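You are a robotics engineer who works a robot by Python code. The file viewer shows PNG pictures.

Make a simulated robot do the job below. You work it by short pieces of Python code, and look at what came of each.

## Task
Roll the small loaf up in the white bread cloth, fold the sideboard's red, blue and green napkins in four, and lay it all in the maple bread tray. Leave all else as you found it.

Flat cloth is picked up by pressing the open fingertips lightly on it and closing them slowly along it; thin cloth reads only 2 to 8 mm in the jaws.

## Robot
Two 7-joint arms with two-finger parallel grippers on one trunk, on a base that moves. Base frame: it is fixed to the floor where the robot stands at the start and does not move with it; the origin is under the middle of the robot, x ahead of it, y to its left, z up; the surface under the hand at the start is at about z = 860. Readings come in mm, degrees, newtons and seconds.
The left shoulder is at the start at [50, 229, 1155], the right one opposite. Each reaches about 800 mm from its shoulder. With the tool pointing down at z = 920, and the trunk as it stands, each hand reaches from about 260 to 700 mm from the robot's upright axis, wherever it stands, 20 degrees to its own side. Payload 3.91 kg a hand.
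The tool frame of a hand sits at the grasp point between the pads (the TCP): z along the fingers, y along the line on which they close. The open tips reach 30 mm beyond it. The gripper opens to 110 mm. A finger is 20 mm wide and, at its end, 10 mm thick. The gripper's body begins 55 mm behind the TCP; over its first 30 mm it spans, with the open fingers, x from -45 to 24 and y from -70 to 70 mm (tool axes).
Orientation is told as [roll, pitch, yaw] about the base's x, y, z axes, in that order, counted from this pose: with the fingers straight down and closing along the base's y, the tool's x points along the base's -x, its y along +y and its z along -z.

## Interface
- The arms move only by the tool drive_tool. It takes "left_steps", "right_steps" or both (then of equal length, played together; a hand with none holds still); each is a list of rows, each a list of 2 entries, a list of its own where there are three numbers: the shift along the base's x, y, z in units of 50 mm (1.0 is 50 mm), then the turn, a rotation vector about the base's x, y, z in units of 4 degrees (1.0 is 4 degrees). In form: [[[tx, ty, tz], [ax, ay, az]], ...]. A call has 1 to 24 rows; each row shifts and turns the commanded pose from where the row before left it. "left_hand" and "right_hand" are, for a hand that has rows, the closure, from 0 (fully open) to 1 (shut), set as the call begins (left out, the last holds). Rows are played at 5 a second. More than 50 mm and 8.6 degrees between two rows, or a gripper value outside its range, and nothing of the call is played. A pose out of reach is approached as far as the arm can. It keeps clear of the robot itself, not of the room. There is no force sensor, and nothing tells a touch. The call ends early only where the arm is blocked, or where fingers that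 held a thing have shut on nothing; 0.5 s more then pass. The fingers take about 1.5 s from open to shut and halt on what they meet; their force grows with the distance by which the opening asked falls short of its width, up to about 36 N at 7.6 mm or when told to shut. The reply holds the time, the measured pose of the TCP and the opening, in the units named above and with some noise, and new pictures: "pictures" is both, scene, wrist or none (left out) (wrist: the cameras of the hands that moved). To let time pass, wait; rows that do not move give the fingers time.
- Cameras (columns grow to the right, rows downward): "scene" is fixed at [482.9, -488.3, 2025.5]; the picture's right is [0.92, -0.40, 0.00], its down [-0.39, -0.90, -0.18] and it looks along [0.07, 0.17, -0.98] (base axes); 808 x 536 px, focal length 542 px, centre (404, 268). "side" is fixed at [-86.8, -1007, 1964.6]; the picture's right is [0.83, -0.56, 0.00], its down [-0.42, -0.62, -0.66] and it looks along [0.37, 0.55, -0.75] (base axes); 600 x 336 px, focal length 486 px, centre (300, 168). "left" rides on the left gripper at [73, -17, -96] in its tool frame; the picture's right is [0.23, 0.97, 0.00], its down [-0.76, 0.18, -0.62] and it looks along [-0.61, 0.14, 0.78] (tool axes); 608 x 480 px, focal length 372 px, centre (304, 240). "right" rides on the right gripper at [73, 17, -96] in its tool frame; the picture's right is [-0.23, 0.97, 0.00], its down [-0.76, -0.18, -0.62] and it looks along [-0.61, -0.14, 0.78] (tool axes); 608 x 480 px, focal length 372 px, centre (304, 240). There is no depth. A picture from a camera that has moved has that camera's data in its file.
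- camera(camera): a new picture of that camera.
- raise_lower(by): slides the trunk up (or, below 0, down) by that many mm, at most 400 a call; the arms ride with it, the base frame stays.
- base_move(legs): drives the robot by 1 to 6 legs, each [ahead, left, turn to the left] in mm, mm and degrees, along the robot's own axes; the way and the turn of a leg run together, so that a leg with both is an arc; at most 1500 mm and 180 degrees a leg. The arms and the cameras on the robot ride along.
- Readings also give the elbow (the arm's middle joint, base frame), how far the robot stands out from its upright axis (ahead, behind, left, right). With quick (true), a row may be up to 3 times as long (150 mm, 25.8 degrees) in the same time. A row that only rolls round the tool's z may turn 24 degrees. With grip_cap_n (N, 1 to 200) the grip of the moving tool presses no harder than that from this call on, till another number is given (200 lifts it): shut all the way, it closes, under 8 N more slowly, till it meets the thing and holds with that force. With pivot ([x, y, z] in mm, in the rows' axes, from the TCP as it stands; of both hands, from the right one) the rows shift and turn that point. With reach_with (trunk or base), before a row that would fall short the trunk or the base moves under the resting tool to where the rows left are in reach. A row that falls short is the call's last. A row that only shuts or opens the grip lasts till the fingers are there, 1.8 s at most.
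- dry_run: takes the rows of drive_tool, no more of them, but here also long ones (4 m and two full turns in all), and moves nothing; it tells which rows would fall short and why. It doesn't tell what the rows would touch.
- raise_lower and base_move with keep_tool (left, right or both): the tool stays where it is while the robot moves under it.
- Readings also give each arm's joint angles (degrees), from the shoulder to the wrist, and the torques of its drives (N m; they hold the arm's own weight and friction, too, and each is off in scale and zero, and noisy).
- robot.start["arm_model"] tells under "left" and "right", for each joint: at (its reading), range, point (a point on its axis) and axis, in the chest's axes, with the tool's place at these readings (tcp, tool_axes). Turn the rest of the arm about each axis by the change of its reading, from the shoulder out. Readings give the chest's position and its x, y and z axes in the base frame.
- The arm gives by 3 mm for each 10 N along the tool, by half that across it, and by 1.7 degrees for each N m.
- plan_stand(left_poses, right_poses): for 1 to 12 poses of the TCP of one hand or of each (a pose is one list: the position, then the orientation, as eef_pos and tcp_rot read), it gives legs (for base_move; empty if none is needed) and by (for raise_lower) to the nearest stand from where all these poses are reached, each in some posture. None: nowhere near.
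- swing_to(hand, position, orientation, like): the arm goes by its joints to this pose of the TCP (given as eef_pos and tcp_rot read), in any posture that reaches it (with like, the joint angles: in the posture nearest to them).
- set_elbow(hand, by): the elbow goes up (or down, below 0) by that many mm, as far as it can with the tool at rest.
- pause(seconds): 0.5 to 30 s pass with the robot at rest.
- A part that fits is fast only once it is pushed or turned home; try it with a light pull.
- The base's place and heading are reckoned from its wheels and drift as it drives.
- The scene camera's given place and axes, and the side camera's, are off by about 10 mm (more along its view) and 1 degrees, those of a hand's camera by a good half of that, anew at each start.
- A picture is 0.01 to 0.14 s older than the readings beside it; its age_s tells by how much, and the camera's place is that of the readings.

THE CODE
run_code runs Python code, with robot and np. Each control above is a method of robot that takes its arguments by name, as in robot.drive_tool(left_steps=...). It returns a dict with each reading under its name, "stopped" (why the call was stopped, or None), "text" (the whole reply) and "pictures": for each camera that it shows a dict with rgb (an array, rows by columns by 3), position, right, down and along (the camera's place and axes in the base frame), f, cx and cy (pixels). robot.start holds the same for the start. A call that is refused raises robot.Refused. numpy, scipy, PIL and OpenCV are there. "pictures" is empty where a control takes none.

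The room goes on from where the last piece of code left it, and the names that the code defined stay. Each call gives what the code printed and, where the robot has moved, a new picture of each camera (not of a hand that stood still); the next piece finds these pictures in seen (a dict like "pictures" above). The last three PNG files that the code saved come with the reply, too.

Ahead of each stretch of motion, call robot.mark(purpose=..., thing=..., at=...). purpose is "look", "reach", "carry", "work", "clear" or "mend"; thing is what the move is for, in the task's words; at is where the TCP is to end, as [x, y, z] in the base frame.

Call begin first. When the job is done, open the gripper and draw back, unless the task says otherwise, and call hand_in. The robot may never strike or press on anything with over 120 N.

Request:
begin()

```text
The code runs in /workdir/runs/start0.
time_s: 0.0
left_eef_pos: [335.4, 447.6, 1009.4]
left_tcp_rot: [0.0, 0.4, -0.1]
left_gripper_width: 109.9
left_joint angles: [45.0, 94.8, -38.9, 114.6, 95.8, -94.6, 21.5]
left_joint torques: [5.19, 6.22, 7.32, -1.09, 0.08, -0.08, 0.05]
left_elbow: [51.0, 539.0, 1175.0]
right_eef_pos: [441.8, -288.5, 1045.9]
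right_tcp_rot: [0.0, -0.1, 0.0]
right_gripper_width: 109.9
right_joint angles: [100.2, 59.6, -88.1, 104.7, -82.3, 99.0, -134.3]
right_joint torques: [9.86, -0.99, 5.63, 0.03, 0.09, 0.02, 0.2]
right_elbow: [221.1, -486.1, 1186.0]
trunk travel left (down, up): [-375.0, 128.0]
robot x, y, heading: [-0.9, -0.8, -0.1]
stands out: [490.0, 300.0, 600.0, 550.0]
chest position: [-0.1, 0.1, 1154.8]
chest axes: [[1.0, 0.0, 0.0], [0.0, 1.0, 0.0], [0.0, 0.0, 1.0]]
at 0 s; pictures: scene, right, left, side
```

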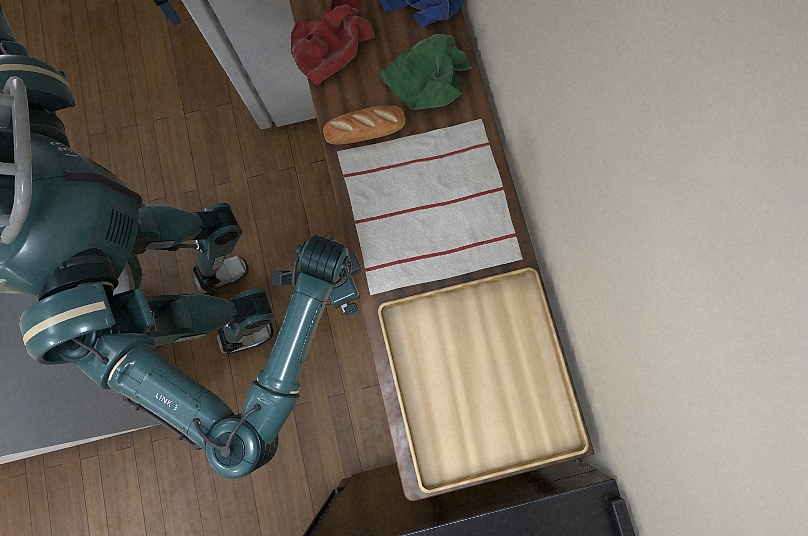

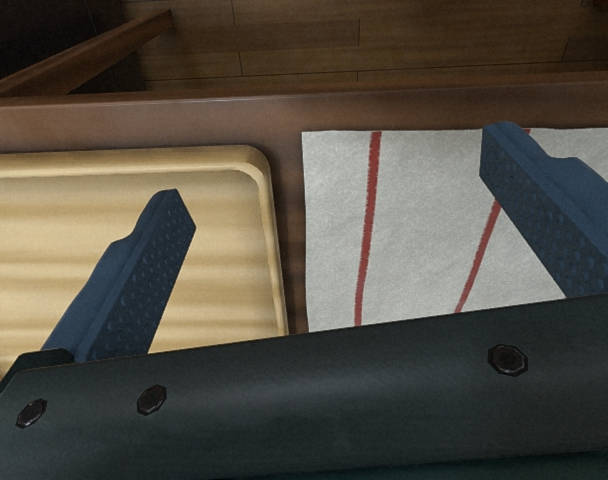

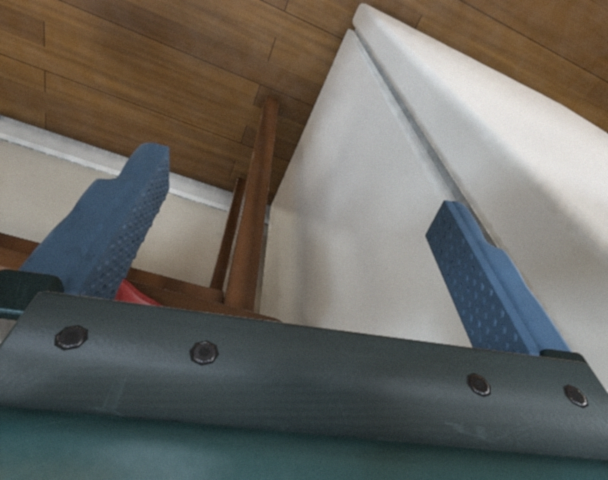

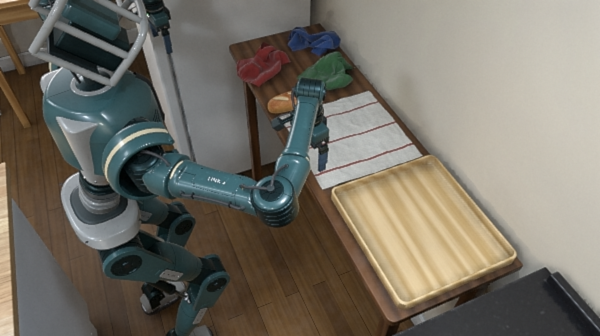

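```python
import numpy as np, cv2
from PIL import Image
print(robot.start.keys())
print(robot.start['arm_model'])
P=robot.start['pictures']
for k,v in P.items():
    print(k,{a:(b if a!='rgb' else b.shape) for a,b in v.items()})
def save(img,name,box=None,s=1):
    if box is not None:
        img=img[box[1]:box[3],box[0]:box[2]]
    img=cv2.resize(np.ascontiguousarray(img),None,fx=s,fy=s,interpolation=cv2.INTER_CUBIC)
    Image.fromarray(img.astype(np.uint8)).save(name)
save(P['scene']['rgb'],'a.png',(270,0,520,200),5)
save(P['side']['rgb'],'b.png',(210,10,400,150),6)
def ray(p,u,v):
    d=np.array(p['along'])+np.array(p['right'])*(u-p['cx'])/p['f']+np.array(p['down'])*(v-p['cy'])/p['f']
    return np.array(p['position'],float),d
def onz(p,u,v,z=860):
    o,d=ray(p,u,v); return o+d*(z-o[2])/d[2]
def proj(p,X):
    d=np.array(X,float)-np.array(p['position']); z=d@np.array(p['along'])
    return np.array([p['cx']+p['f']*(d@np.array(p['right']))/z,p['cy']+p['f']*(d@np.array(p['down']))/z])
for n,(u,v) in dict(c1=(337,151),c2=(482,119),c3=(522,259),c4=(370,294),t1=(378,305),t2=(535,267),t3=(590,452),t4=(420,494),loafa=(323,135),loafb=(405,115),red=(330,42),green=(425,72),blue=(425,5),tab=(407,500),tab2=(594,455)).items():
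    print(n,onz(P['scene'],u,v).round())
```

```text
dict_keys(['stopped', 'text', 'time_s', 'left_eef_pos', 'left_tcp_rot', 'left_gripper_width', 'left_joint angles', 'left_joint torques', 'left_elbow', 'right_eef_pos', 'right_tcp_rot', 'right_gripper_width', 'right_joint angles', 'right_joint torques', 'right_elbow', 'trunk travel left (down, up)', 'robot x, y, heading', 'stands out', 'chest position', 'chest axes', 'pictures', 'arm_model'])
{'left': {'at': [45.04, 94.8, -38.93, 114.64, 95.83, -94.6, 21.53], 'range': [[-66.0, 170.0], [-23.0, 147.0], [-147.0, 147.0], [2.0, 144.0], [-164.0, 164.0], [-115.0, 115.0], [-172.0, 172.0]], 'point': [[50.0, 164.6, 0.0], [50.0, 229.0, 0.0], [44.5, 321.7, 5.5], [51.5, 539.0, 20.5], [147.7, 522.2, 29.5], [336.8, 447.2, 44.5], [336.4, 447.2, -10.5]], 'axis': [[0.0, -1.0, 0.0], [0.7067, 0.0, 0.7076], [0.0593, -0.9965, -0.0592], [0.1045, 0.0652, -0.9924], [-0.9271, 0.3676, -0.0735], [-0.3688, -0.9295, 0.0024], [0.0071, -0.0002, 1.0]], 'slides': [False, False, False, False, False, False, False], 'tcp': [335.5, 447.3, -145.5], 'tool_axes': [[-1.0, 0.002, 0.0071], [0.002, 1.0, 0.0002], [-0.0071, 0.0002, -1.0]]}, 'right': {'at': [100.2, 59.65, -88.09, 104.69, -82.3, 99.0, -134.26], 'range': [[-66.0, 170.0], [-23.0, 147.0], [-147.0, 147.0], [2.0, 144.0], [-164.0, 164.0], [-115.0, 115.0], [-172.0, 172.0]], 'point': [[50.0, -164.6, 0.0], [50.0, -229.0, 0.0], [96.2, -309.3, 8.3], [221.0, -486.4, 31.5], [301.1, -432.6, 49.2], [441.7, -288.4, 81.2], [441.8, -288.4, 26.2]], 'axis': [[0.0, -1.0, 0.0], [0.1771, 0.0, -0.9842], [0.4973, -0.863, 0.0895], [-0.2054, -0.0169, 0.9785], [0.6893, 0.7073, 0.1569], [-0.716, 0.6981, -0.0014], [0.0013, -0.0006, -1.0]], 'slides': [False, False, False, False, False, False, False], 'tcp': [442.0, -288.5, -108.8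], 'tool_axes': [[-1.0, 0.0002, -0.0013], [0.0002, 1.0, -0.0006], [0.0013, -0.0006, -1.0]]}}
scene {'position': array([ 482.9, -488.3, 2025.5]), 'right': array([ 0.9186, -0.3951,  0.    ]), 'down': array([-0.3884, -0.9032, -0.1829]), 'along': array([ 0.0722,  0.168 , -0.9831]), 'f': 541.6, 'cx': 404.0, 'cy': 268.0, 'age_s': 0.064, 'rgb': (536, 808, 3)}
right {'position': array([ 368.8, -270.9, 1140.2]), 'right': array([ 2.271e-01,  9.739e-01, -5.000e-04]), 'down': array([ 0.7602, -0.1769,  0.6252]), 'along': array([ 0.6088, -0.1424, -0.7805]), 'f': 371.5, 'cx': 304.0, 'cy': 240.0, 'age_s': 0.038, 'rgb': (480, 608, 3)}
left {'position': array([ 262.8,  430.9, 1106.4]), 'right': array([-0.2257,  0.9742,  0.0012]), 'down': array([0.7657, 0.1766, 0.6185]), 'along': array([ 0.6023,  0.1405, -0.7858]), 'f': 371.5, 'cx': 304.0, 'cy': 240.0, 'age_s': 0.027, 'rgb': (480, 608, 3)}
side {'position': array([  -86.8, -1007. ,  1964.6]), 'right': array([ 0.8296, -0.5583,  0.    ]), 'down': array([-0.4197, -0.6237, -0.6594]), 'along': array([ 0.3682,  0.5471, -0.7518]), 'f': 485.8, 'cx': 300.0, 'cy': 168.0, 'age_s': 0.093, 'rgb': (336, 600, 3)}
c1 [535.  21. 860.]
c2 [872. -39. 860.]
c3 [ 814. -373.  860.]
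c4 [ 478. -313.  860.]
t1 [ 485. -342.  860.]
t2 [ 833. -400.  860.]
t3 [ 768. -794.  860.]
t4 [ 414. -731.  860.]
loafa [520.  69. 860.]
loafb [713.  40. 860.]
red [623. 281. 860.]
green [799. 121. 860.]
blue [869. 282. 860.]
tab [ 385. -731.  860.]
tab2 [ 773. -803.  860.]
at 0 s; pictures: a.png, b.png
```

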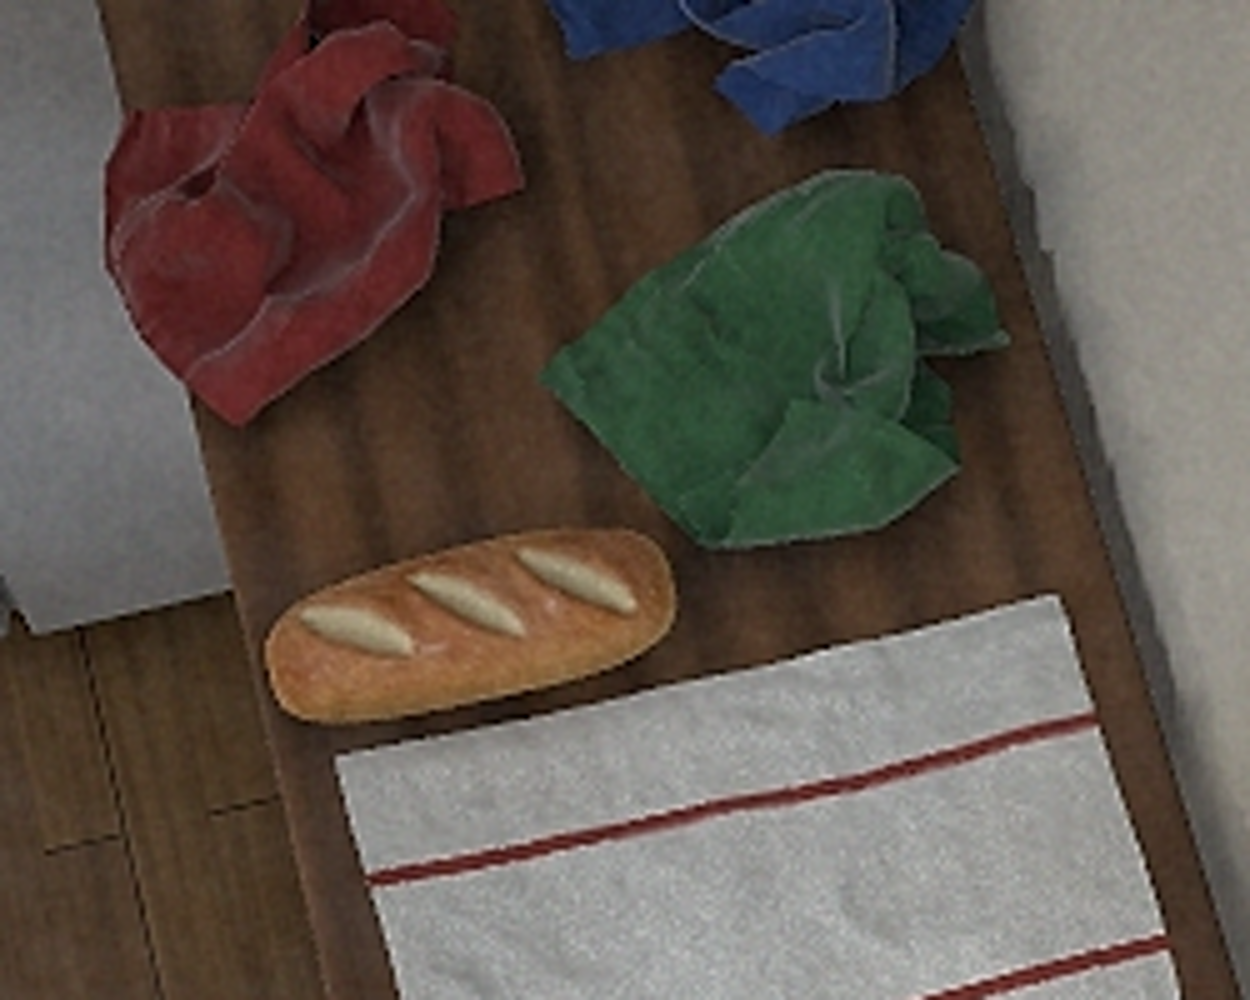

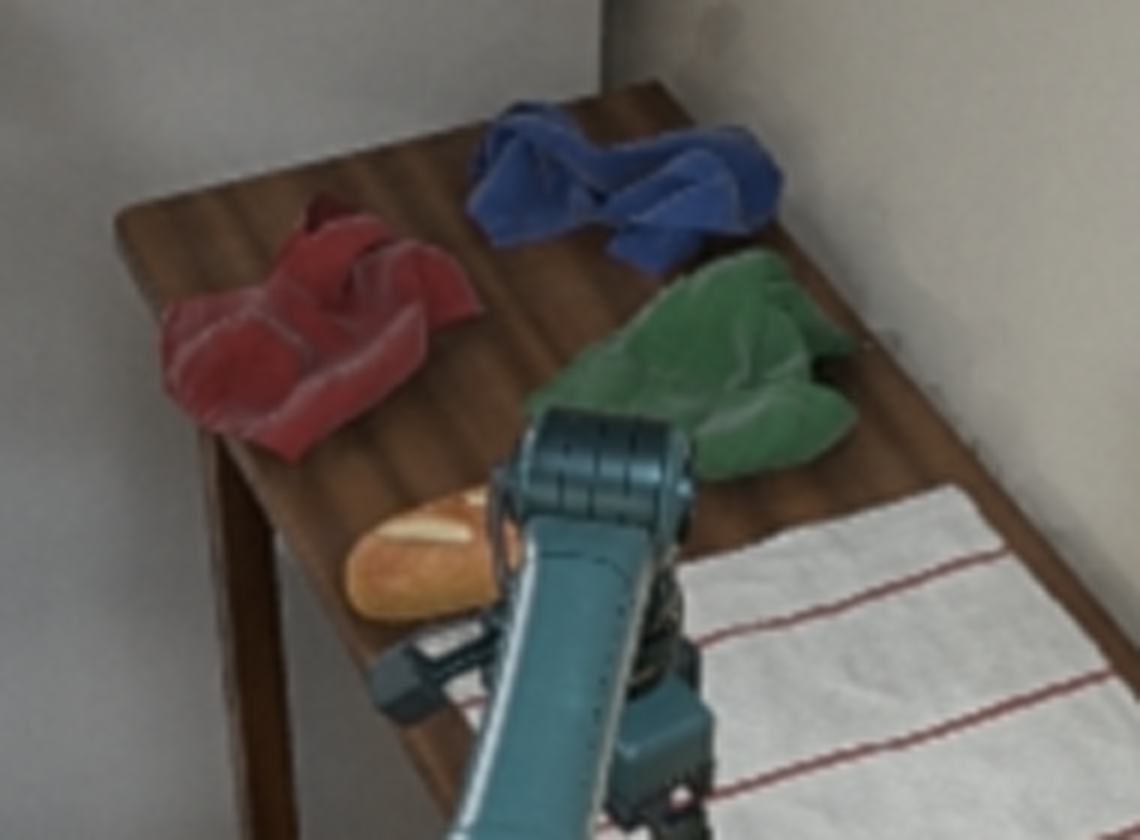

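```python
def avg(cam,n=6):
    ps=[robot.camera(camera=cam)['pictures'][cam] for _ in range(n)]
    p=dict(ps[-1]); p['rgb']=np.mean([q['rgb'].astype(float) for q in ps],0).round().astype(np.uint8)
    for k in ('position','right','down','along'): p[k]=np.mean([q[k] for q in ps],0)
    return p
S0=avg('scene',8); D0=avg('side',8); R0=avg('right',4); L0=avg('left',4)
def grid(img,name,box,s,step=20,gam=1.0):
    im=img[box[1]:box[3],box[0]:box[2]].astype(np.float32)
    im=(255*(im/255)**gam).astype(np.uint8)
    im=cv2.resize(im,None,fx=s,fy=s,interpolation=cv2.INTER_CUBIC)
    for u in range((box[0]//step+1)*step,box[2],step):
        x=int((u-box[0]+.5)*s); cv2.line(im,(x,0),(x,8),(255,255,0),1); cv2.putText(im,str(u),(x-12,20),0,0.4,(255,255,0),1)
        for v in range((box[1]//step+1)*step,box[3],step):
            y=int((v-box[1]+.5)*s); cv2.circle(im,(x,y),1,(255,255,0),-1)
    for v in range((box[1]//step+1)*step,box[3],step):
        y=int((v-box[1]+.5)*s); cv2.line(im,(0,y),(8,y),(255,255,0),1); cv2.putText(im,str(v),(10,y+4),0,0.4,(255,255,0),1)
    Image.fromarray(im).save(name)
grid(S0['rgb'],'a.png',(300,90,620,520),3)
grid(D0['rgb'],'b.png',(210,10,540,336),4)
grid(R0['rgb'],'c.png',(0,0,608,400),2,40)
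```

```text
at 0 s; pictures: a.png, b.png, c.png
```

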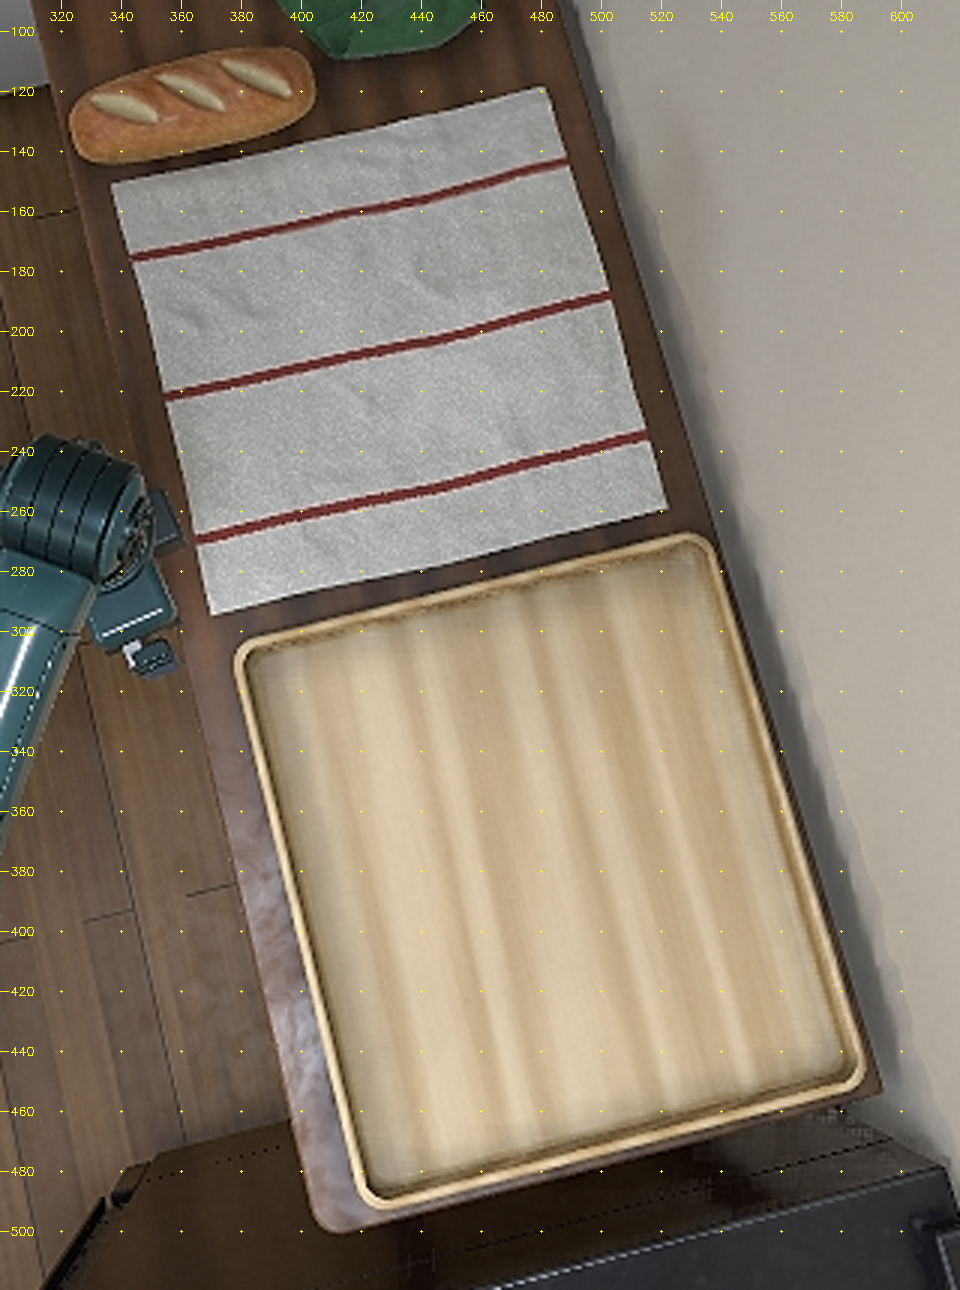

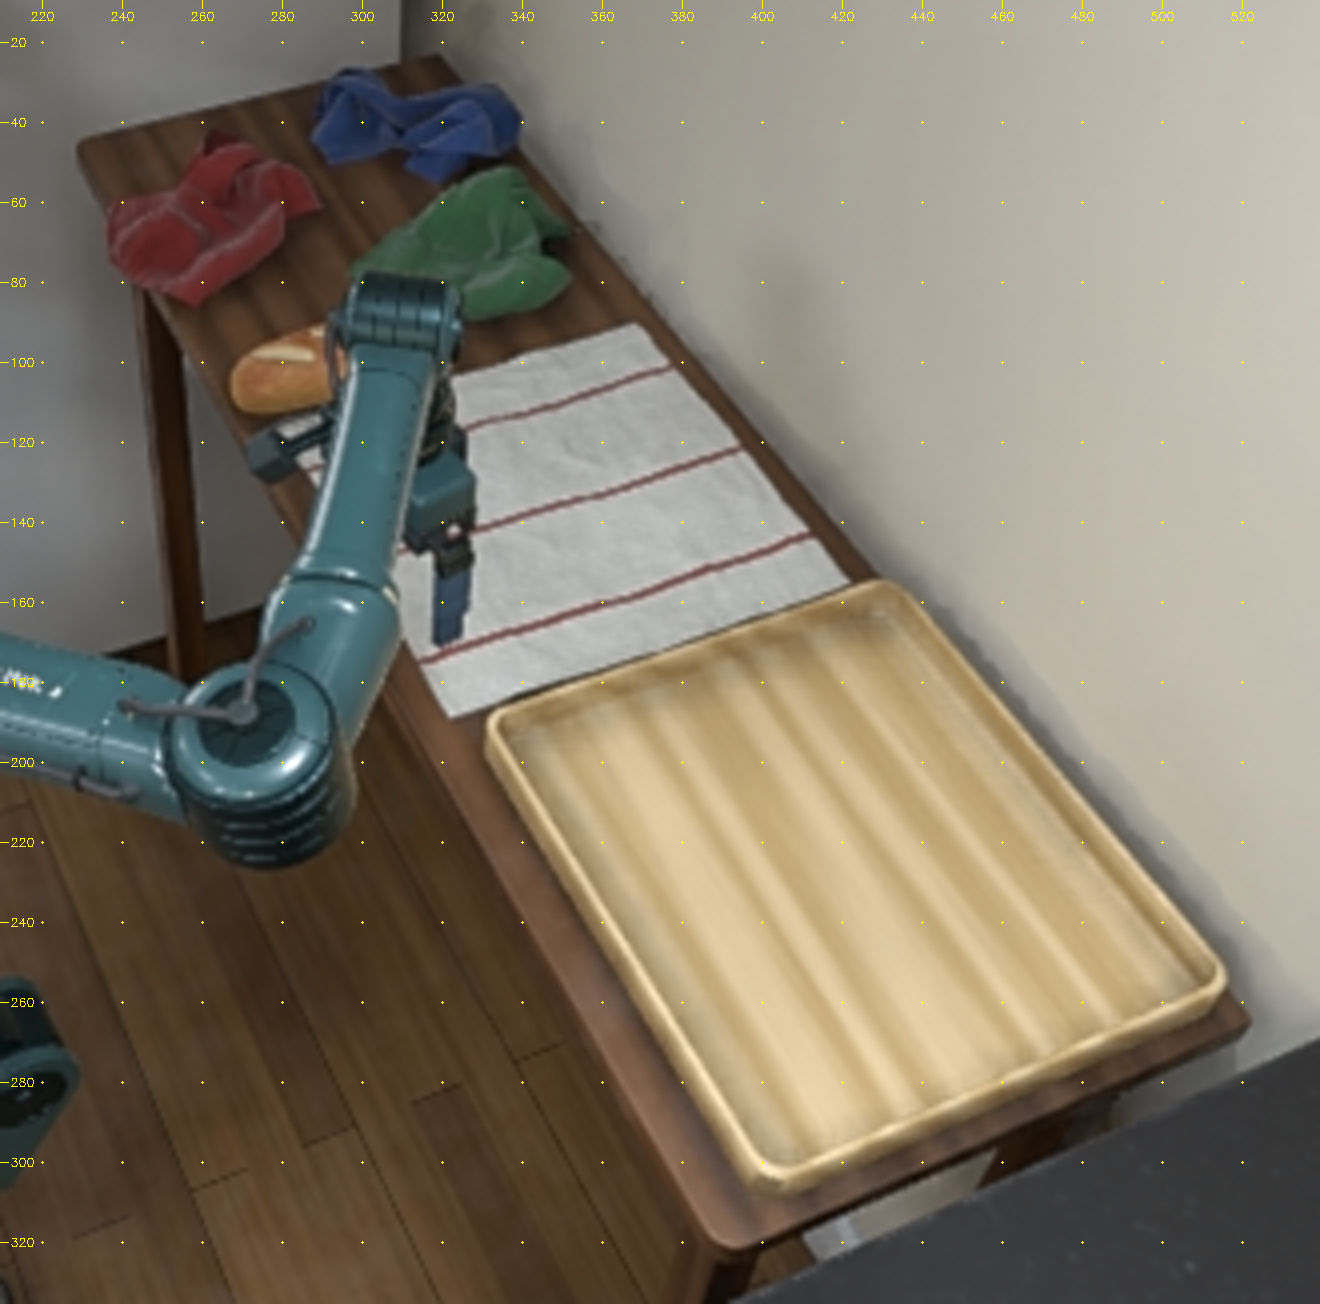

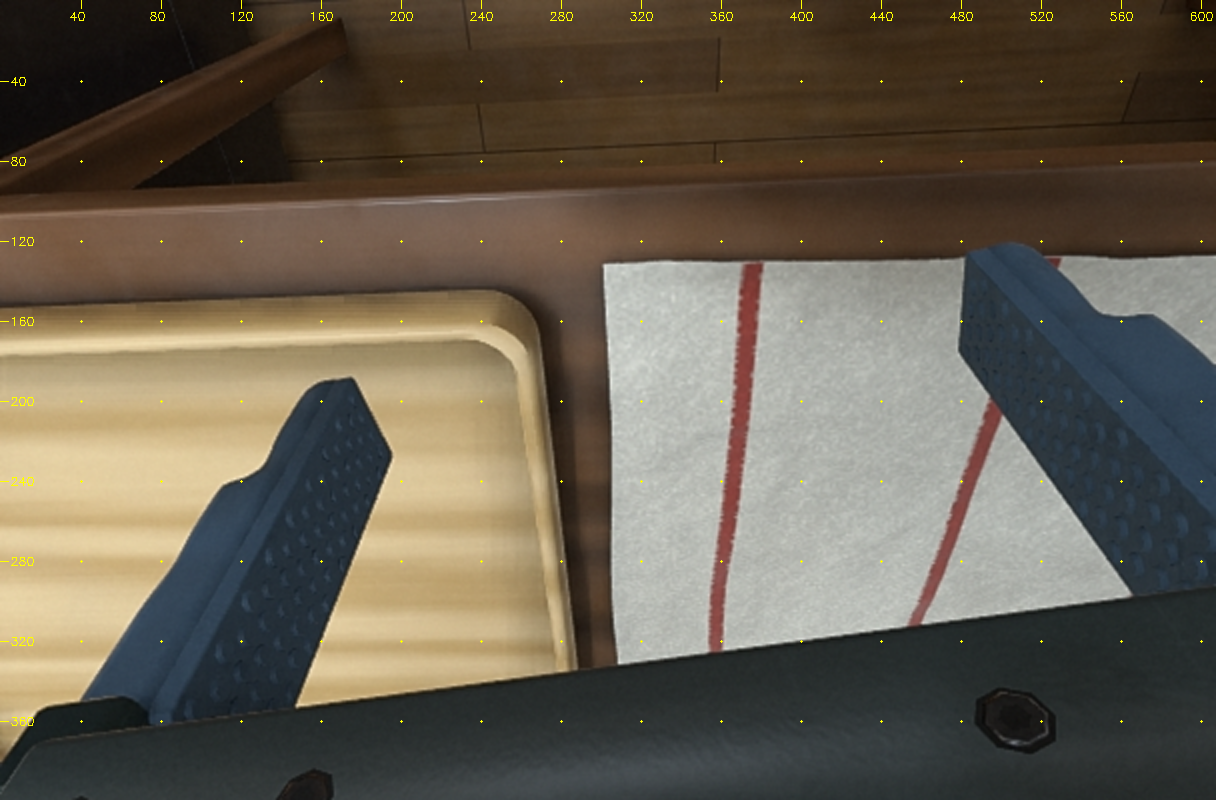

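```python
def tri(obs):
    A=np.zeros((3,3));b=np.zeros(3)
    for p,(u,v) in obs:
        o,d=ray(p,u,v); d=d/np.linalg.norm(d); M=np.eye(3)-np.outer(d,d); A+=M;b+=M@o
    X=np.linalg.solve(A,b)
    return X,[ (proj(p,X)-uv).round(1) for p,uv in obs]
pts={'c4':[(S0,(370,294.3)),(D0,(322,188.8)),(R0,(301,131.5))],
's3n':[(S0,(364.5,269.7)),(D0,(313.8,175)),(R0,(376,130.5))],
's2n':[(S0,(354,222.5)),(R0,(524,128))],
'c2':[(S0,(482,118.3)),(D0,(368.7,90))],
's1f':[(S0,(489,143)),(D0,(378,101))],
's2f':[(S0,(503,188)),(D0,(395,121.3))],
's3f':[(S0,(515.5,234.7)),(D0,(412.5,143))],
'c3':[(S0,(522.3,259.3)),(D0,(422,154.7))],
'redc':[(S0,(374.3,37.3)),(D0,(290,62))],
'redc2':[(S0,(317.5,84.5)),(D0,(258.5,86))],
'grc':[(S0,(471.5,68)),(D0,(353,67.5))],
'blc':[(S0,(423,26.5)),(D0,(318.5,55.5))],
'blc2':[(S0,(384,11.5)),(D0,(292,50.5))],
}
for k,o in pts.items():
    X,r=tri(o); print(k,X.round(),r,[onz(p,*uv,861).round()[:2] for p,uv in o])
print('table corners', [onz(D0,*uv).round() for uv in [(228,45),(319,22.5),(522.5,264),(388,323)]])
print('fridge', [onz(S0,*uv,0).round() for uv in [(262,128),(272,126),(316,118)]], [onz(L0,*uv,0).round() for uv in [(360,4),(350,30),(272,204)]], [onz(D0,*uv,0).round() for uv in [(196,175),(250,168),(272,162)]])
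print('table leg', onz(L0,268,98,0).round(), onz(R0,168,20,0).round())
print('feet', [onz(S0,*uv,20).round() for uv in [(248,267),(272,330)]])
grid(L0['rgb'],'a.png',(0,0,608,400),2,40)
grid(D0['rgb'],'b.png',(0,0,330,336),4)
grid(S0['rgb'],'c.png',(0,0,400,400),3)
```

```text
c4 [ 476. -304.  851.] [array([-2.1, -3.1]), array([ 3.3, -0.5]), array([-6.2, -8.8])] [array([ 478., -313.]), array([ 462., -307.]), array([ 480., -299.])]
s3n [ 486. -248.  855.] [array([-2.4, -3.7]), array([ 3.3, -1. ]), array([-9. , -9.8])] [array([ 488., -259.]), array([ 472., -250.]), array([ 493., -242.])]
s2n [ 504. -152.  889.] [array([-2.4, -2.4]), array([-11.6,   4.7])] [array([ 507., -151.]), array([ 517., -130.])]
c2 [873. -28. 847.] [array([-2.2, -0.9]), array([1.5, 0.3])] [array([872., -38.]), array([858., -36.])]
s1f [863. -90. 846.] [array([-2. , -0.8]), array([1.4, 0.2])] [array([862., -99.]), array([847., -99.])]
s2f [ 846. -201.  844.] [array([-2.5, -1. ]), array([1.8, 0.2])] [array([ 845., -209.]), array([ 828., -209.])]
s3f [ 824. -311.  847.] [array([-2.8, -1.1]), array([2.1, 0.2])] [array([ 825., -318.]), array([ 808., -315.])]
c3 [ 812. -368.  850.] [array([-3.2, -1.2]), array([2.4, 0.2])] [array([ 814., -374.]), array([ 798., -369.])]
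redc [723. 258. 855.] [array([-1.4, -0.8]), array([0.9, 0.3])] [array([724., 251.]), array([717., 254.])]
redc2 [552. 197. 858.] [array([-2.1, -1.2]), array([1.4, 0.6])] [array([555., 191.]), array([548., 199.])]
grc [900.  95. 857.] [array([-2.8, -1.3]), array([1.9, 0.4])] [array([903.,  87.]), array([892.,  96.])]
blc [845. 245. 843.] [array([-1.2, -0.7]), array([0.8, 0.3])] [array([841., 231.]), array([829., 228.])]
blc2 [770. 313. 854.] [array([-1.9, -1.1]), array([1.2, 0.5])] [array([772., 305.]), array([763., 311.])]
table corners [array([577., 481., 860.]), array([962., 412., 860.]), array([ 746., -796.,  860.]), array([ 355., -723.,  860.])]
fridge [array([335., 605.,   0.]), array([375., 597.,   0.]), array([549., 559.,   0.])] [array([340., 595.,   0.]), array([401., 588.,   0.]), array([979., 483.,   0.])] [array([389., 690.,   0.]), array([652., 573.,   0.]), array([773., 544.,   0.])]
table leg [622. 408.   0.] [ 444. -662.    0.]
feet [array([92., 90., 20.]), array([  91., -167.,   20.])]
at 0 s; pictures: a.png, b.png, c.png
```

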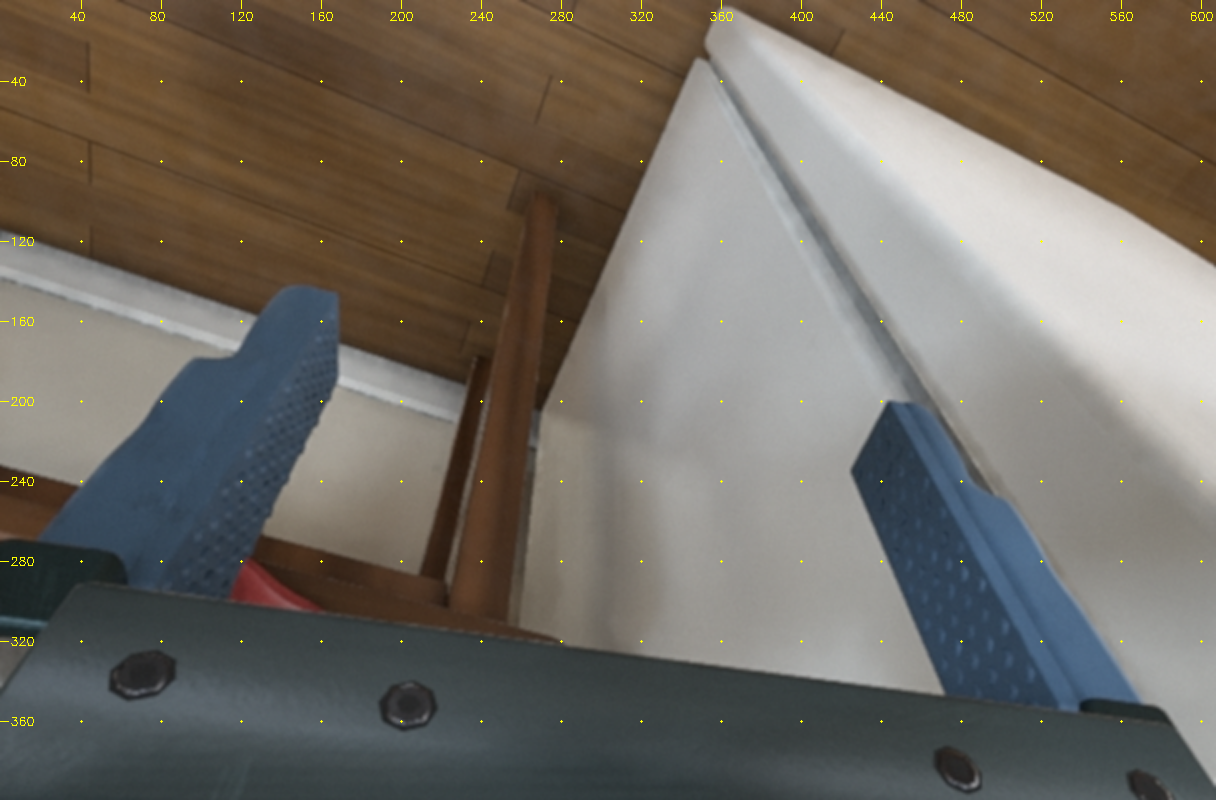

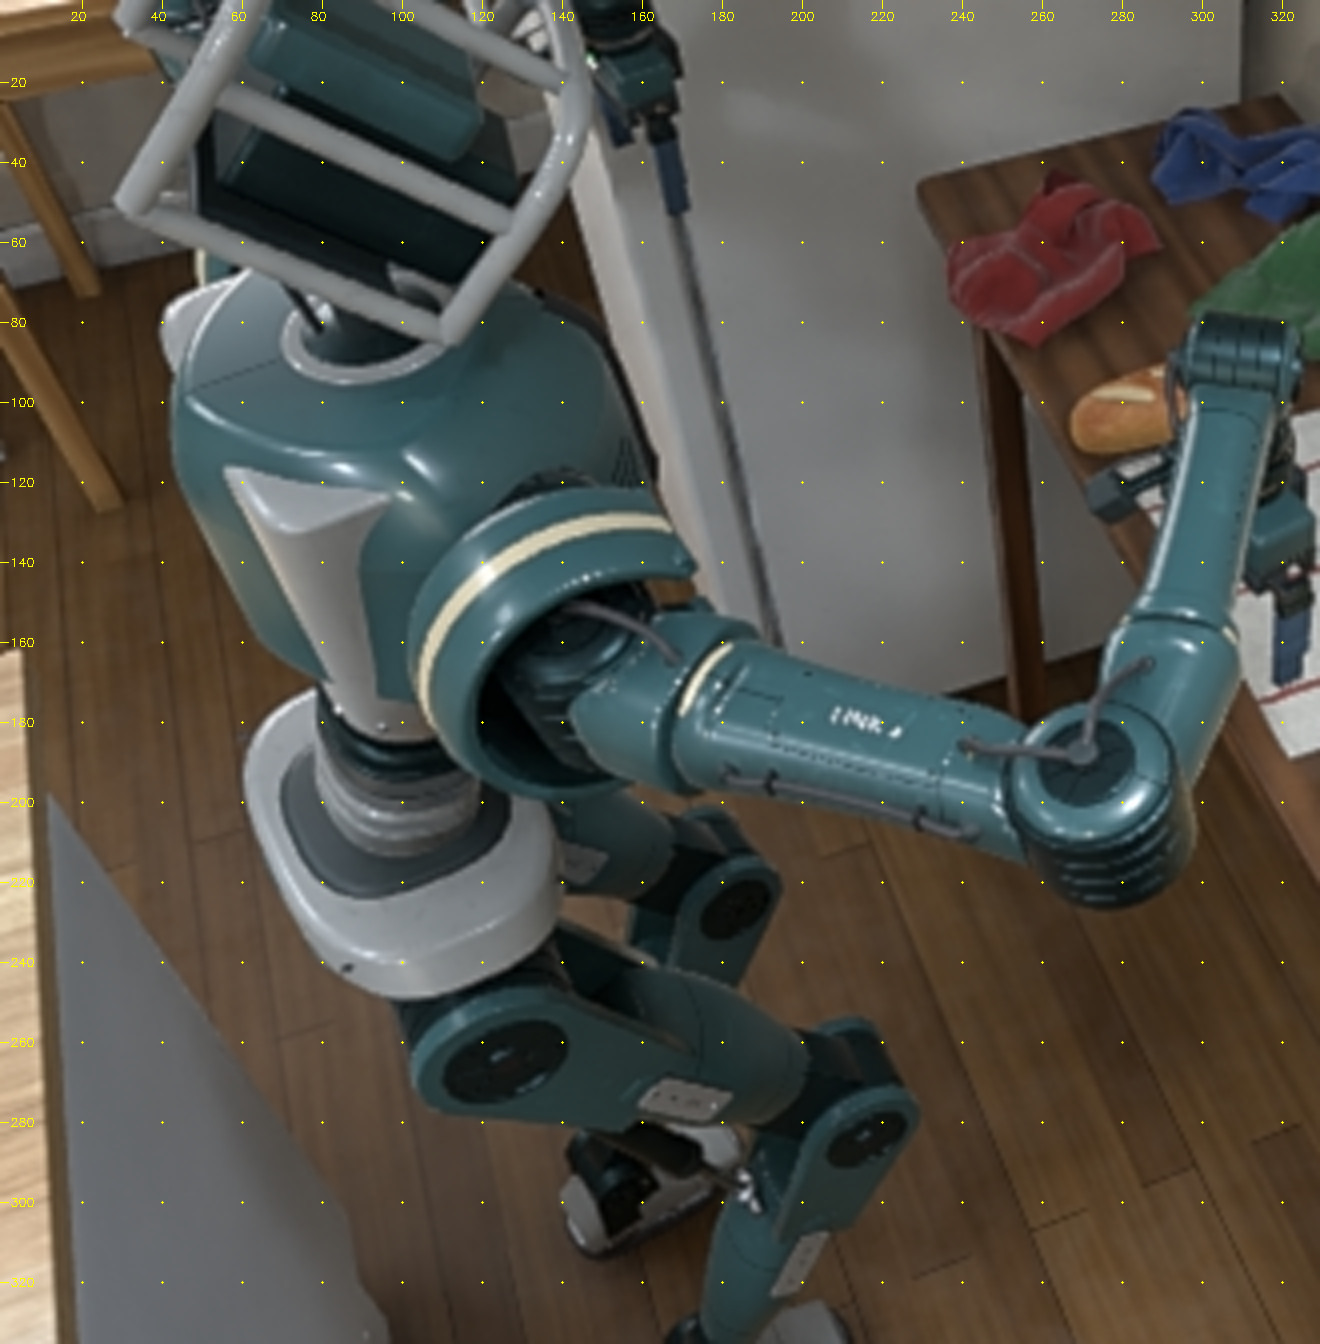

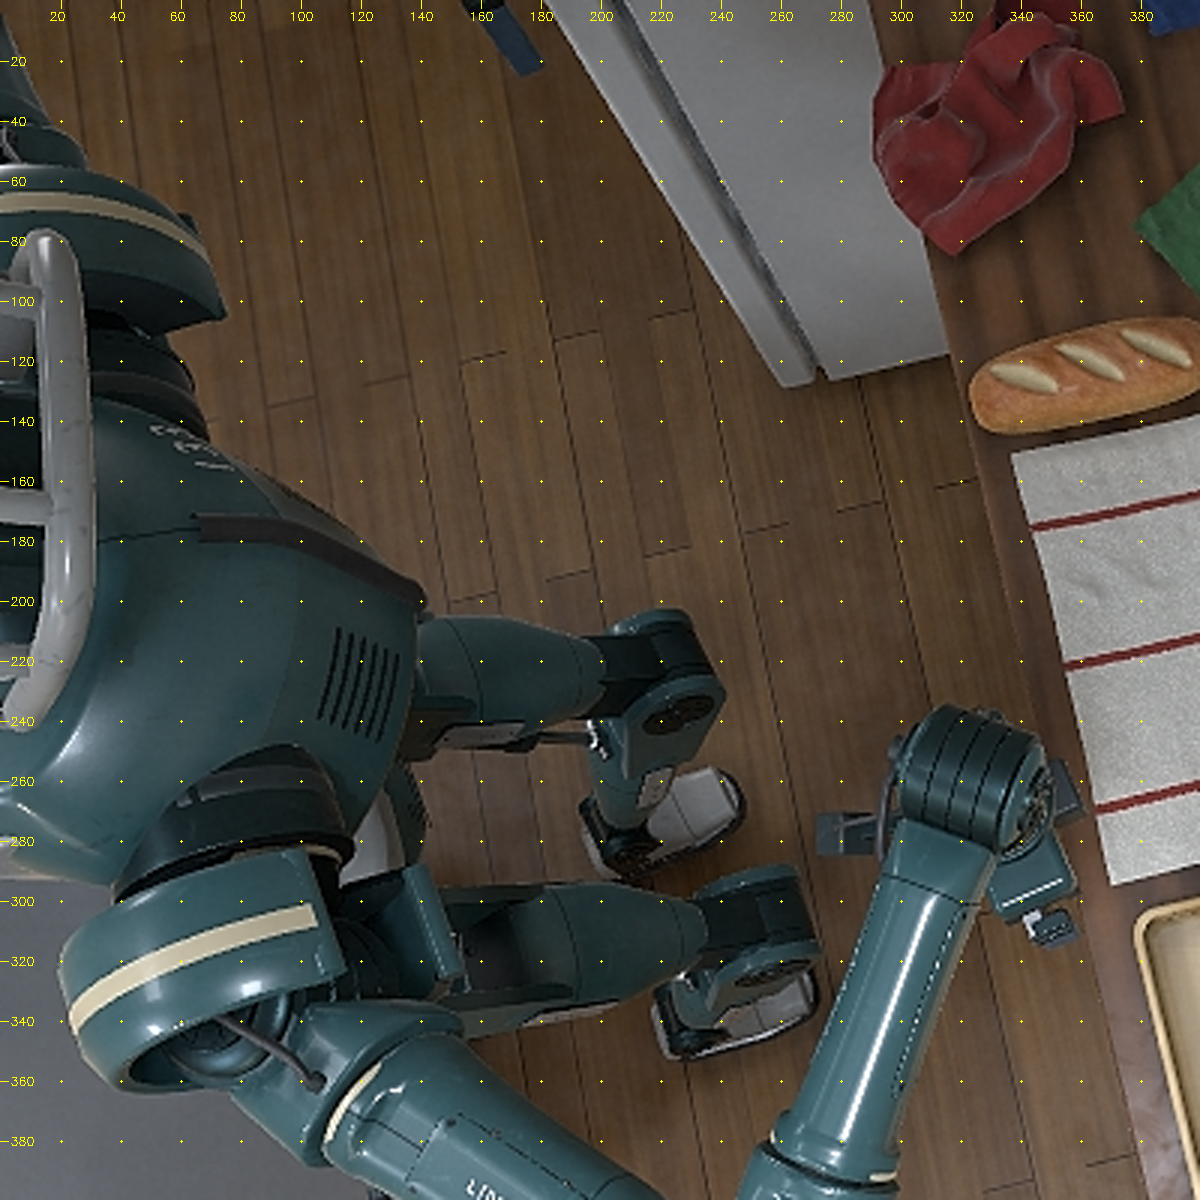

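```python
from scipy.spatial.transform import Rotation as Rot, Slerp
a=onz(S0,316,118);b=onz(S0,402,485);print('front edge',a.round(),b.round(),np.degrees(np.arctan2(a[0]-b[0],a[1]-b[1])))
a=onz(S0,463,10);b=onz(S0,594,452);print('back edge',a.round(),b.round(),np.degrees(np.arctan2(a[0]-b[0],a[1]-b[1])))
a=onz(R0,0,104);b=onz(R0,600,79);print('front edge R',a.round(),b.round(),np.degrees(np.arctan2(a[0]-b[0],a[1]-b[1])))
TH=-10.0
RT=Rot.from_euler('z',TH,degrees=True)
def B(p): return RT.apply(np.array(p,float))      # table -> base
def T(p): return RT.inv().apply(np.array(p,float))
for n,(p,uv,z) in dict(fe=(S0,(316,118),860),fe2=(S0,(402,485),860),be=(S0,(463,10),860),be2=(S0,(594,452),860),la=(S0,(323,134),885),lb=(S0,(405,116),885),l1=(S0,(361,108.5),890),l2=(S0,(367,139),880),blk=(S0,(612,479),900),blk2=(D0,(540,268),900)).items():
    print(n,T(onz(p,*uv,z)).round())
print(tri([(S0,(612,479)),(D0,(545,267))]))
print('loaf score',tri([(S0,(330.5,122.5)),(D0,(271.5,98.5))]))
ps=lambda u,w,z,r=0,p=0,y=0: list(B([u,w,z]))+[r,p,y+TH]
print(robot.plan_stand(left_poses=[ps(600,160,890),ps(850,30,890,0,-20),ps(535,30,890),ps(800,450,890),ps(540,-56,1200)],right_poses=[ps(850,-140,890,0,-20),ps(535,-140,890),ps(820,-450,900,0,-15),ps(600,-560,900)])['text'])
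```

```text
front edge [521. 115. 860.] [ 387. -701.  860.] 9.329081679063254
back edge [948. 234. 860.] [ 776. -798.  860.] 9.469259283555921
front edge R [ 409. -514.  860.] [491. -82. 860.] -169.19776094193688
fe [493. 203. 860.]
fe2 [ 503. -623.  860.]
be [893. 395. 860.]
be2 [ 902. -651.  860.]
la [502. 149. 885.]
lb [691. 149. 885.]
l1 [598. 187. 890.]
l2 [596. 117. 880.]
blk [ 910. -699.  900.]
blk2 [ 877. -694.  900.]
(array([ 772.42665165, -843.88451679,  887.8352144 ]), [array([-4.1, -1.9]), array([3.6, 0. ])])
loaf score (array([541.2797951 ,  85.77382   , 883.38979789]), [array([-3.2, -1.6]), array([2.2, 0.8])])
legs: [[300.0, 0.0, 0.0], [0.0, 0.0, -15.0]]
by: 0.0
at 0 s; pictures: scene, side
```

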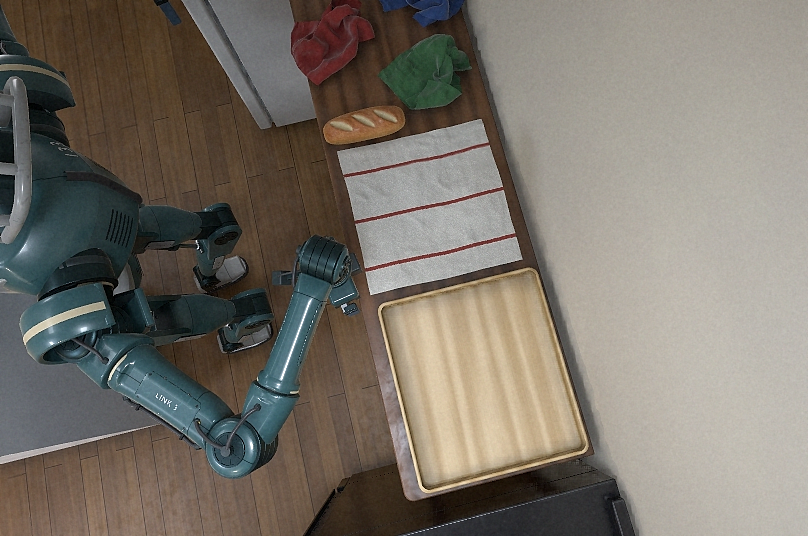

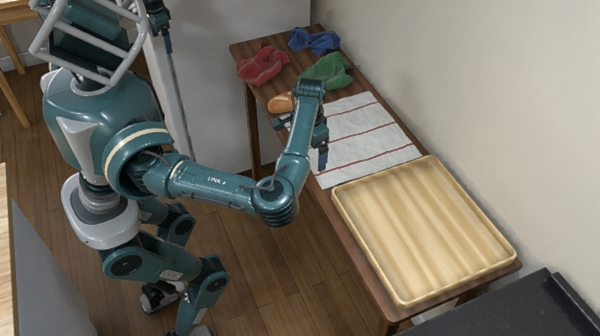

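```python
Lp=[(600,160,890,0,0,0),(850,30,890,0,-20,0),(535,30,890,0,0,0),(760,470,890,0,-15,15),(540,70,1200,0,-30,0),(660,-56,890,0,0,-90),(860,300,890,0,-25,0)]
Rp=[(850,-140,890,0,-20,0),(535,-140,890,0,0,0),(820,-450,900,0,-15,-90),(600,-560,900,0,0,0),(540,-180,1200,0,-30,0),(700,200,890,0,-15,30)]
for su,sw in [(210,-40),(240,-40),(260,-40)]:
    out=[]
    for h,Ls in (('left',Lp),('right',Rp)):
        for q in Ls:
            r=robot.plan_stand(**{h+'_poses':[[q[0]-su,q[1]-sw,q[2],q[3],q[4],q[5]]]})
            out.append((h[0],q[:3],r.get('legs'),r.get('by')))
    print(su,sw,[o for o in out if o[2] or o[3]])
```

```text
210 -40 [('l', (850, 30, 890), [[75.0, 0.0, 0.0]], 0.0), ('l', (760, 470, 890), [[75.0, 0.0, 0.0]], 0.0), ('l', (860, 300, 890), [[75.0, 0.0, 0.0]], 0.0), ('r', (850, -140, 890), [[75.0, 0.0, 0.0]], 0.0), ('r', (820, -450, 900), [[75.0, -75.0, 0.0]], 0.0), ('r', (700, 200, 890), [[150.0, 75.0, 0.0]], 0.0)]
240 -40 [('l', (850, 30, 890), [[75.0, 0.0, 0.0]], 0.0), ('l', (760, 470, 890), [[75.0, 0.0, 0.0]], 0.0), ('l', (860, 300, 890), [[75.0, 0.0, 0.0]], 0.0), ('r', (850, -140, 890), [[75.0, 0.0, 0.0]], 0.0), ('r', (820, -450, 900), [[75.0, 0.0, 0.0]], 0.0), ('r', (700, 200, 890), [[75.0, 75.0, 0.0]], 0.0)]
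260 -40 [('l', (850, 30, 890), [[75.0, 0.0, 0.0]], 0.0), ('r', (850, -140, 890), [[75.0, 0.0, 0.0]], 0.0), ('r', (820, -450, 900), [[75.0, 0.0, 0.0]], 0.0), ('r', (700, 200, 890), [[75.0, 75.0, 0.0]], 0.0)]
at 0 s; pictures: scene, side
```

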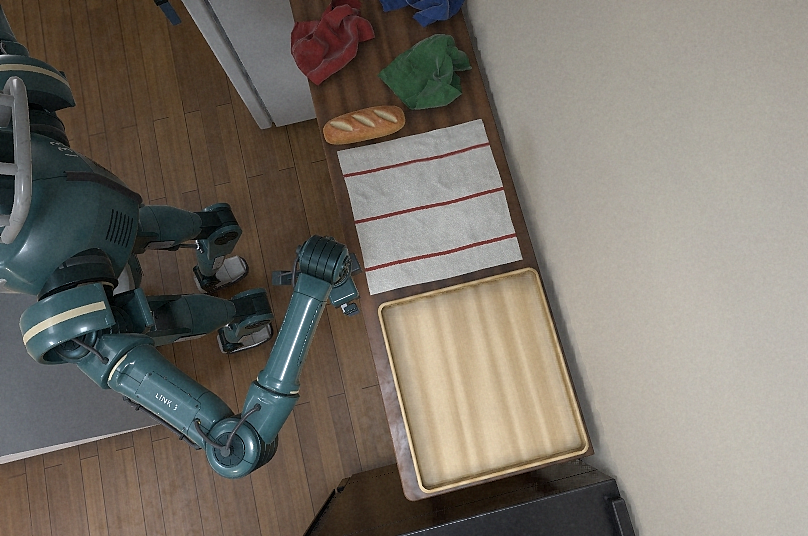

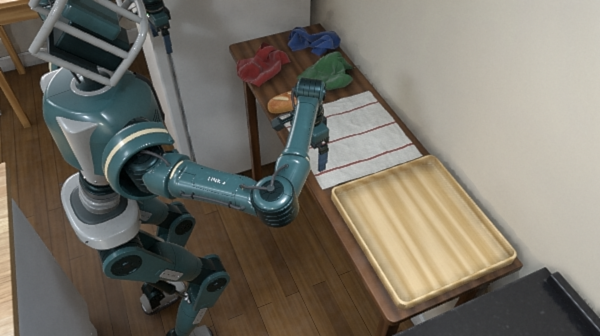

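```python
R0m=Rot.from_matrix(np.diag([-1.,1,-1]))
def ori(r,p,y): return Rot.from_euler('xyz',[r,p,y],degrees=True)
st=robot.start
for h,q in [('left',(850,30,890,0,-20,0)),('left',(760,470,890,0,-15,15)),('left',(860,300,890,0,-25,0)),('right',(850,-140,890,0,-20,0)),('right',(820,-450,900,0,-15,-90)),('right',(700,200,890,0,-15,30)),('left',(520,30,890,0,0,0)),('left',(520,60,1200,0,-30,0))]:
    su,sw=230,-40
    p=np.array([q[0]-su,q[1]-sw,q[2]])
    d=(p-np.array(st[h+'_eef_pos']))/50
    rv=(ori(*q[3:])*ori(*st[h+'_tcp_rot']).inv()).as_rotvec(degrees=True)/4
    print(h,q,robot.dry_run(**{h+'_steps':[[list(d),list(rv)]]})['text'])
```

```text
left (850, 30, 890, 0, -20, 0) every row is in reach
left (760, 470, 890, 0, -15, 15) every row is in reach
left (860, 300, 890, 0, -25, 0) every row is in reach
right (850, -140, 890, 0, -20, 0) every row is in reach
right (820, -450, 900, 0, -15, -90) every row is in reach
right (700, 200, 890, 0, -15, 30) right hand would fall short: row 1 (row 1: joint 2 at its end (1 is at the shoulder); short by 25.0 mm and 1.0 degrees; no clear posture reaches the last pose from here; it does with the base 71.0 mm ahead and 71.0 to the left; it does with the tool turned by [14.0, -4.0, 3.0] degrees about the base axes; with reach_with the robot looks for a place from which the rows are in reach)
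left (520, 30, 890, 0, 0, 0) every row is in reach
left (520, 60, 1200, 0, -30, 0) every row is in reach
at 0 s; pictures: scene, side
```

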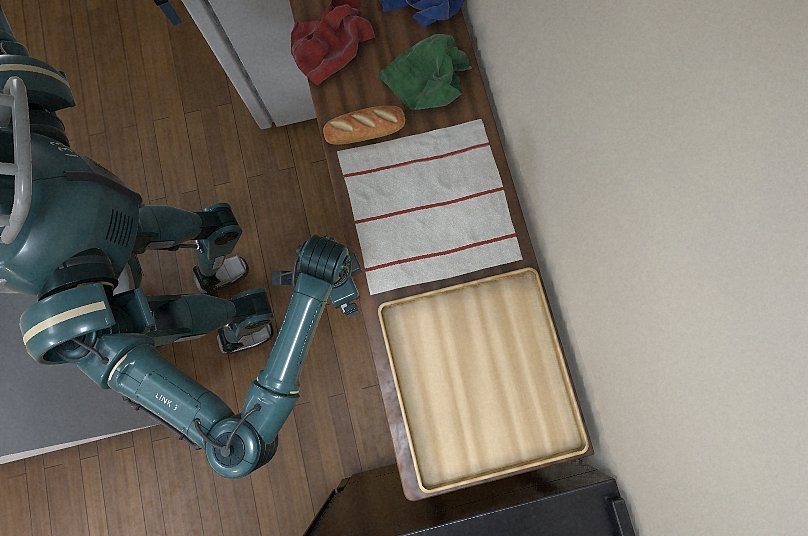

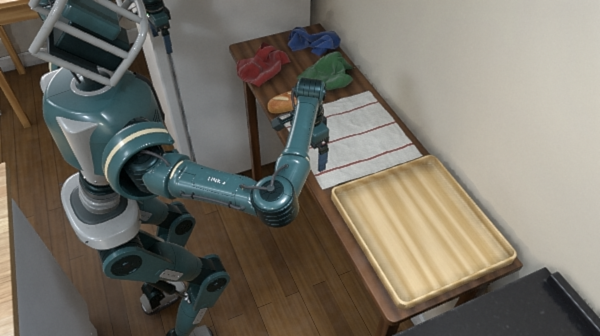

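```python
tg=B([220,-40,0])
leg=Rot.from_euler('z',5,degrees=True).apply(tg)
robot.mark(purpose='reach',thing='small loaf',at=list(B([555,408,1009])))
r=robot.base_move(legs=[[float(leg[0]),float(leg[1]),-10.0]])
print(r['text'])
last=r
```

```text
time_s: 2.0
left_eef_pos: [620.7, 302.9, 1009.2]
left_tcp_rot: [0.0, 0.4, -10.1]
left_gripper_width: 109.9
left_joint angles: [45.0, 94.8, -38.9, 114.6, 95.8, -94.6, 21.5]
left_joint torques: [5.03, 6.33, 7.3, -0.94, 0.03, -0.13, 0.04]
left_elbow: [357.2, 443.2, 1175.0]
right_eef_pos: [598.0, -440.2, 1045.6]
right_tcp_rot: [0.0, -0.1, -10.0]
right_gripper_width: 109.9
right_joint angles: [100.2, 59.6, -88.1, 104.7, -82.3, 99.0, -134.3]
right_joint torques: [9.99, -1.11, 5.53, -0.06, 0.1, 0.04, 0.17]
right_elbow: [345.9, -597.0, 1186.0]
trunk travel left (down, up): [-375.0, 128.0]
robot x, y, heading: [212.7, -76.3, -10.2]
stands out: [490.0, 300.0, 600.0, 550.0]
chest position: [212.6, -79.6, 1154.8]
chest axes: [[0.9849, -0.1733, -0.0003], [0.1733, 0.9849, 0.0002], [0.0003, -0.0003, 1.0]]
at 2 s; pictures: scene, right, left, side
```

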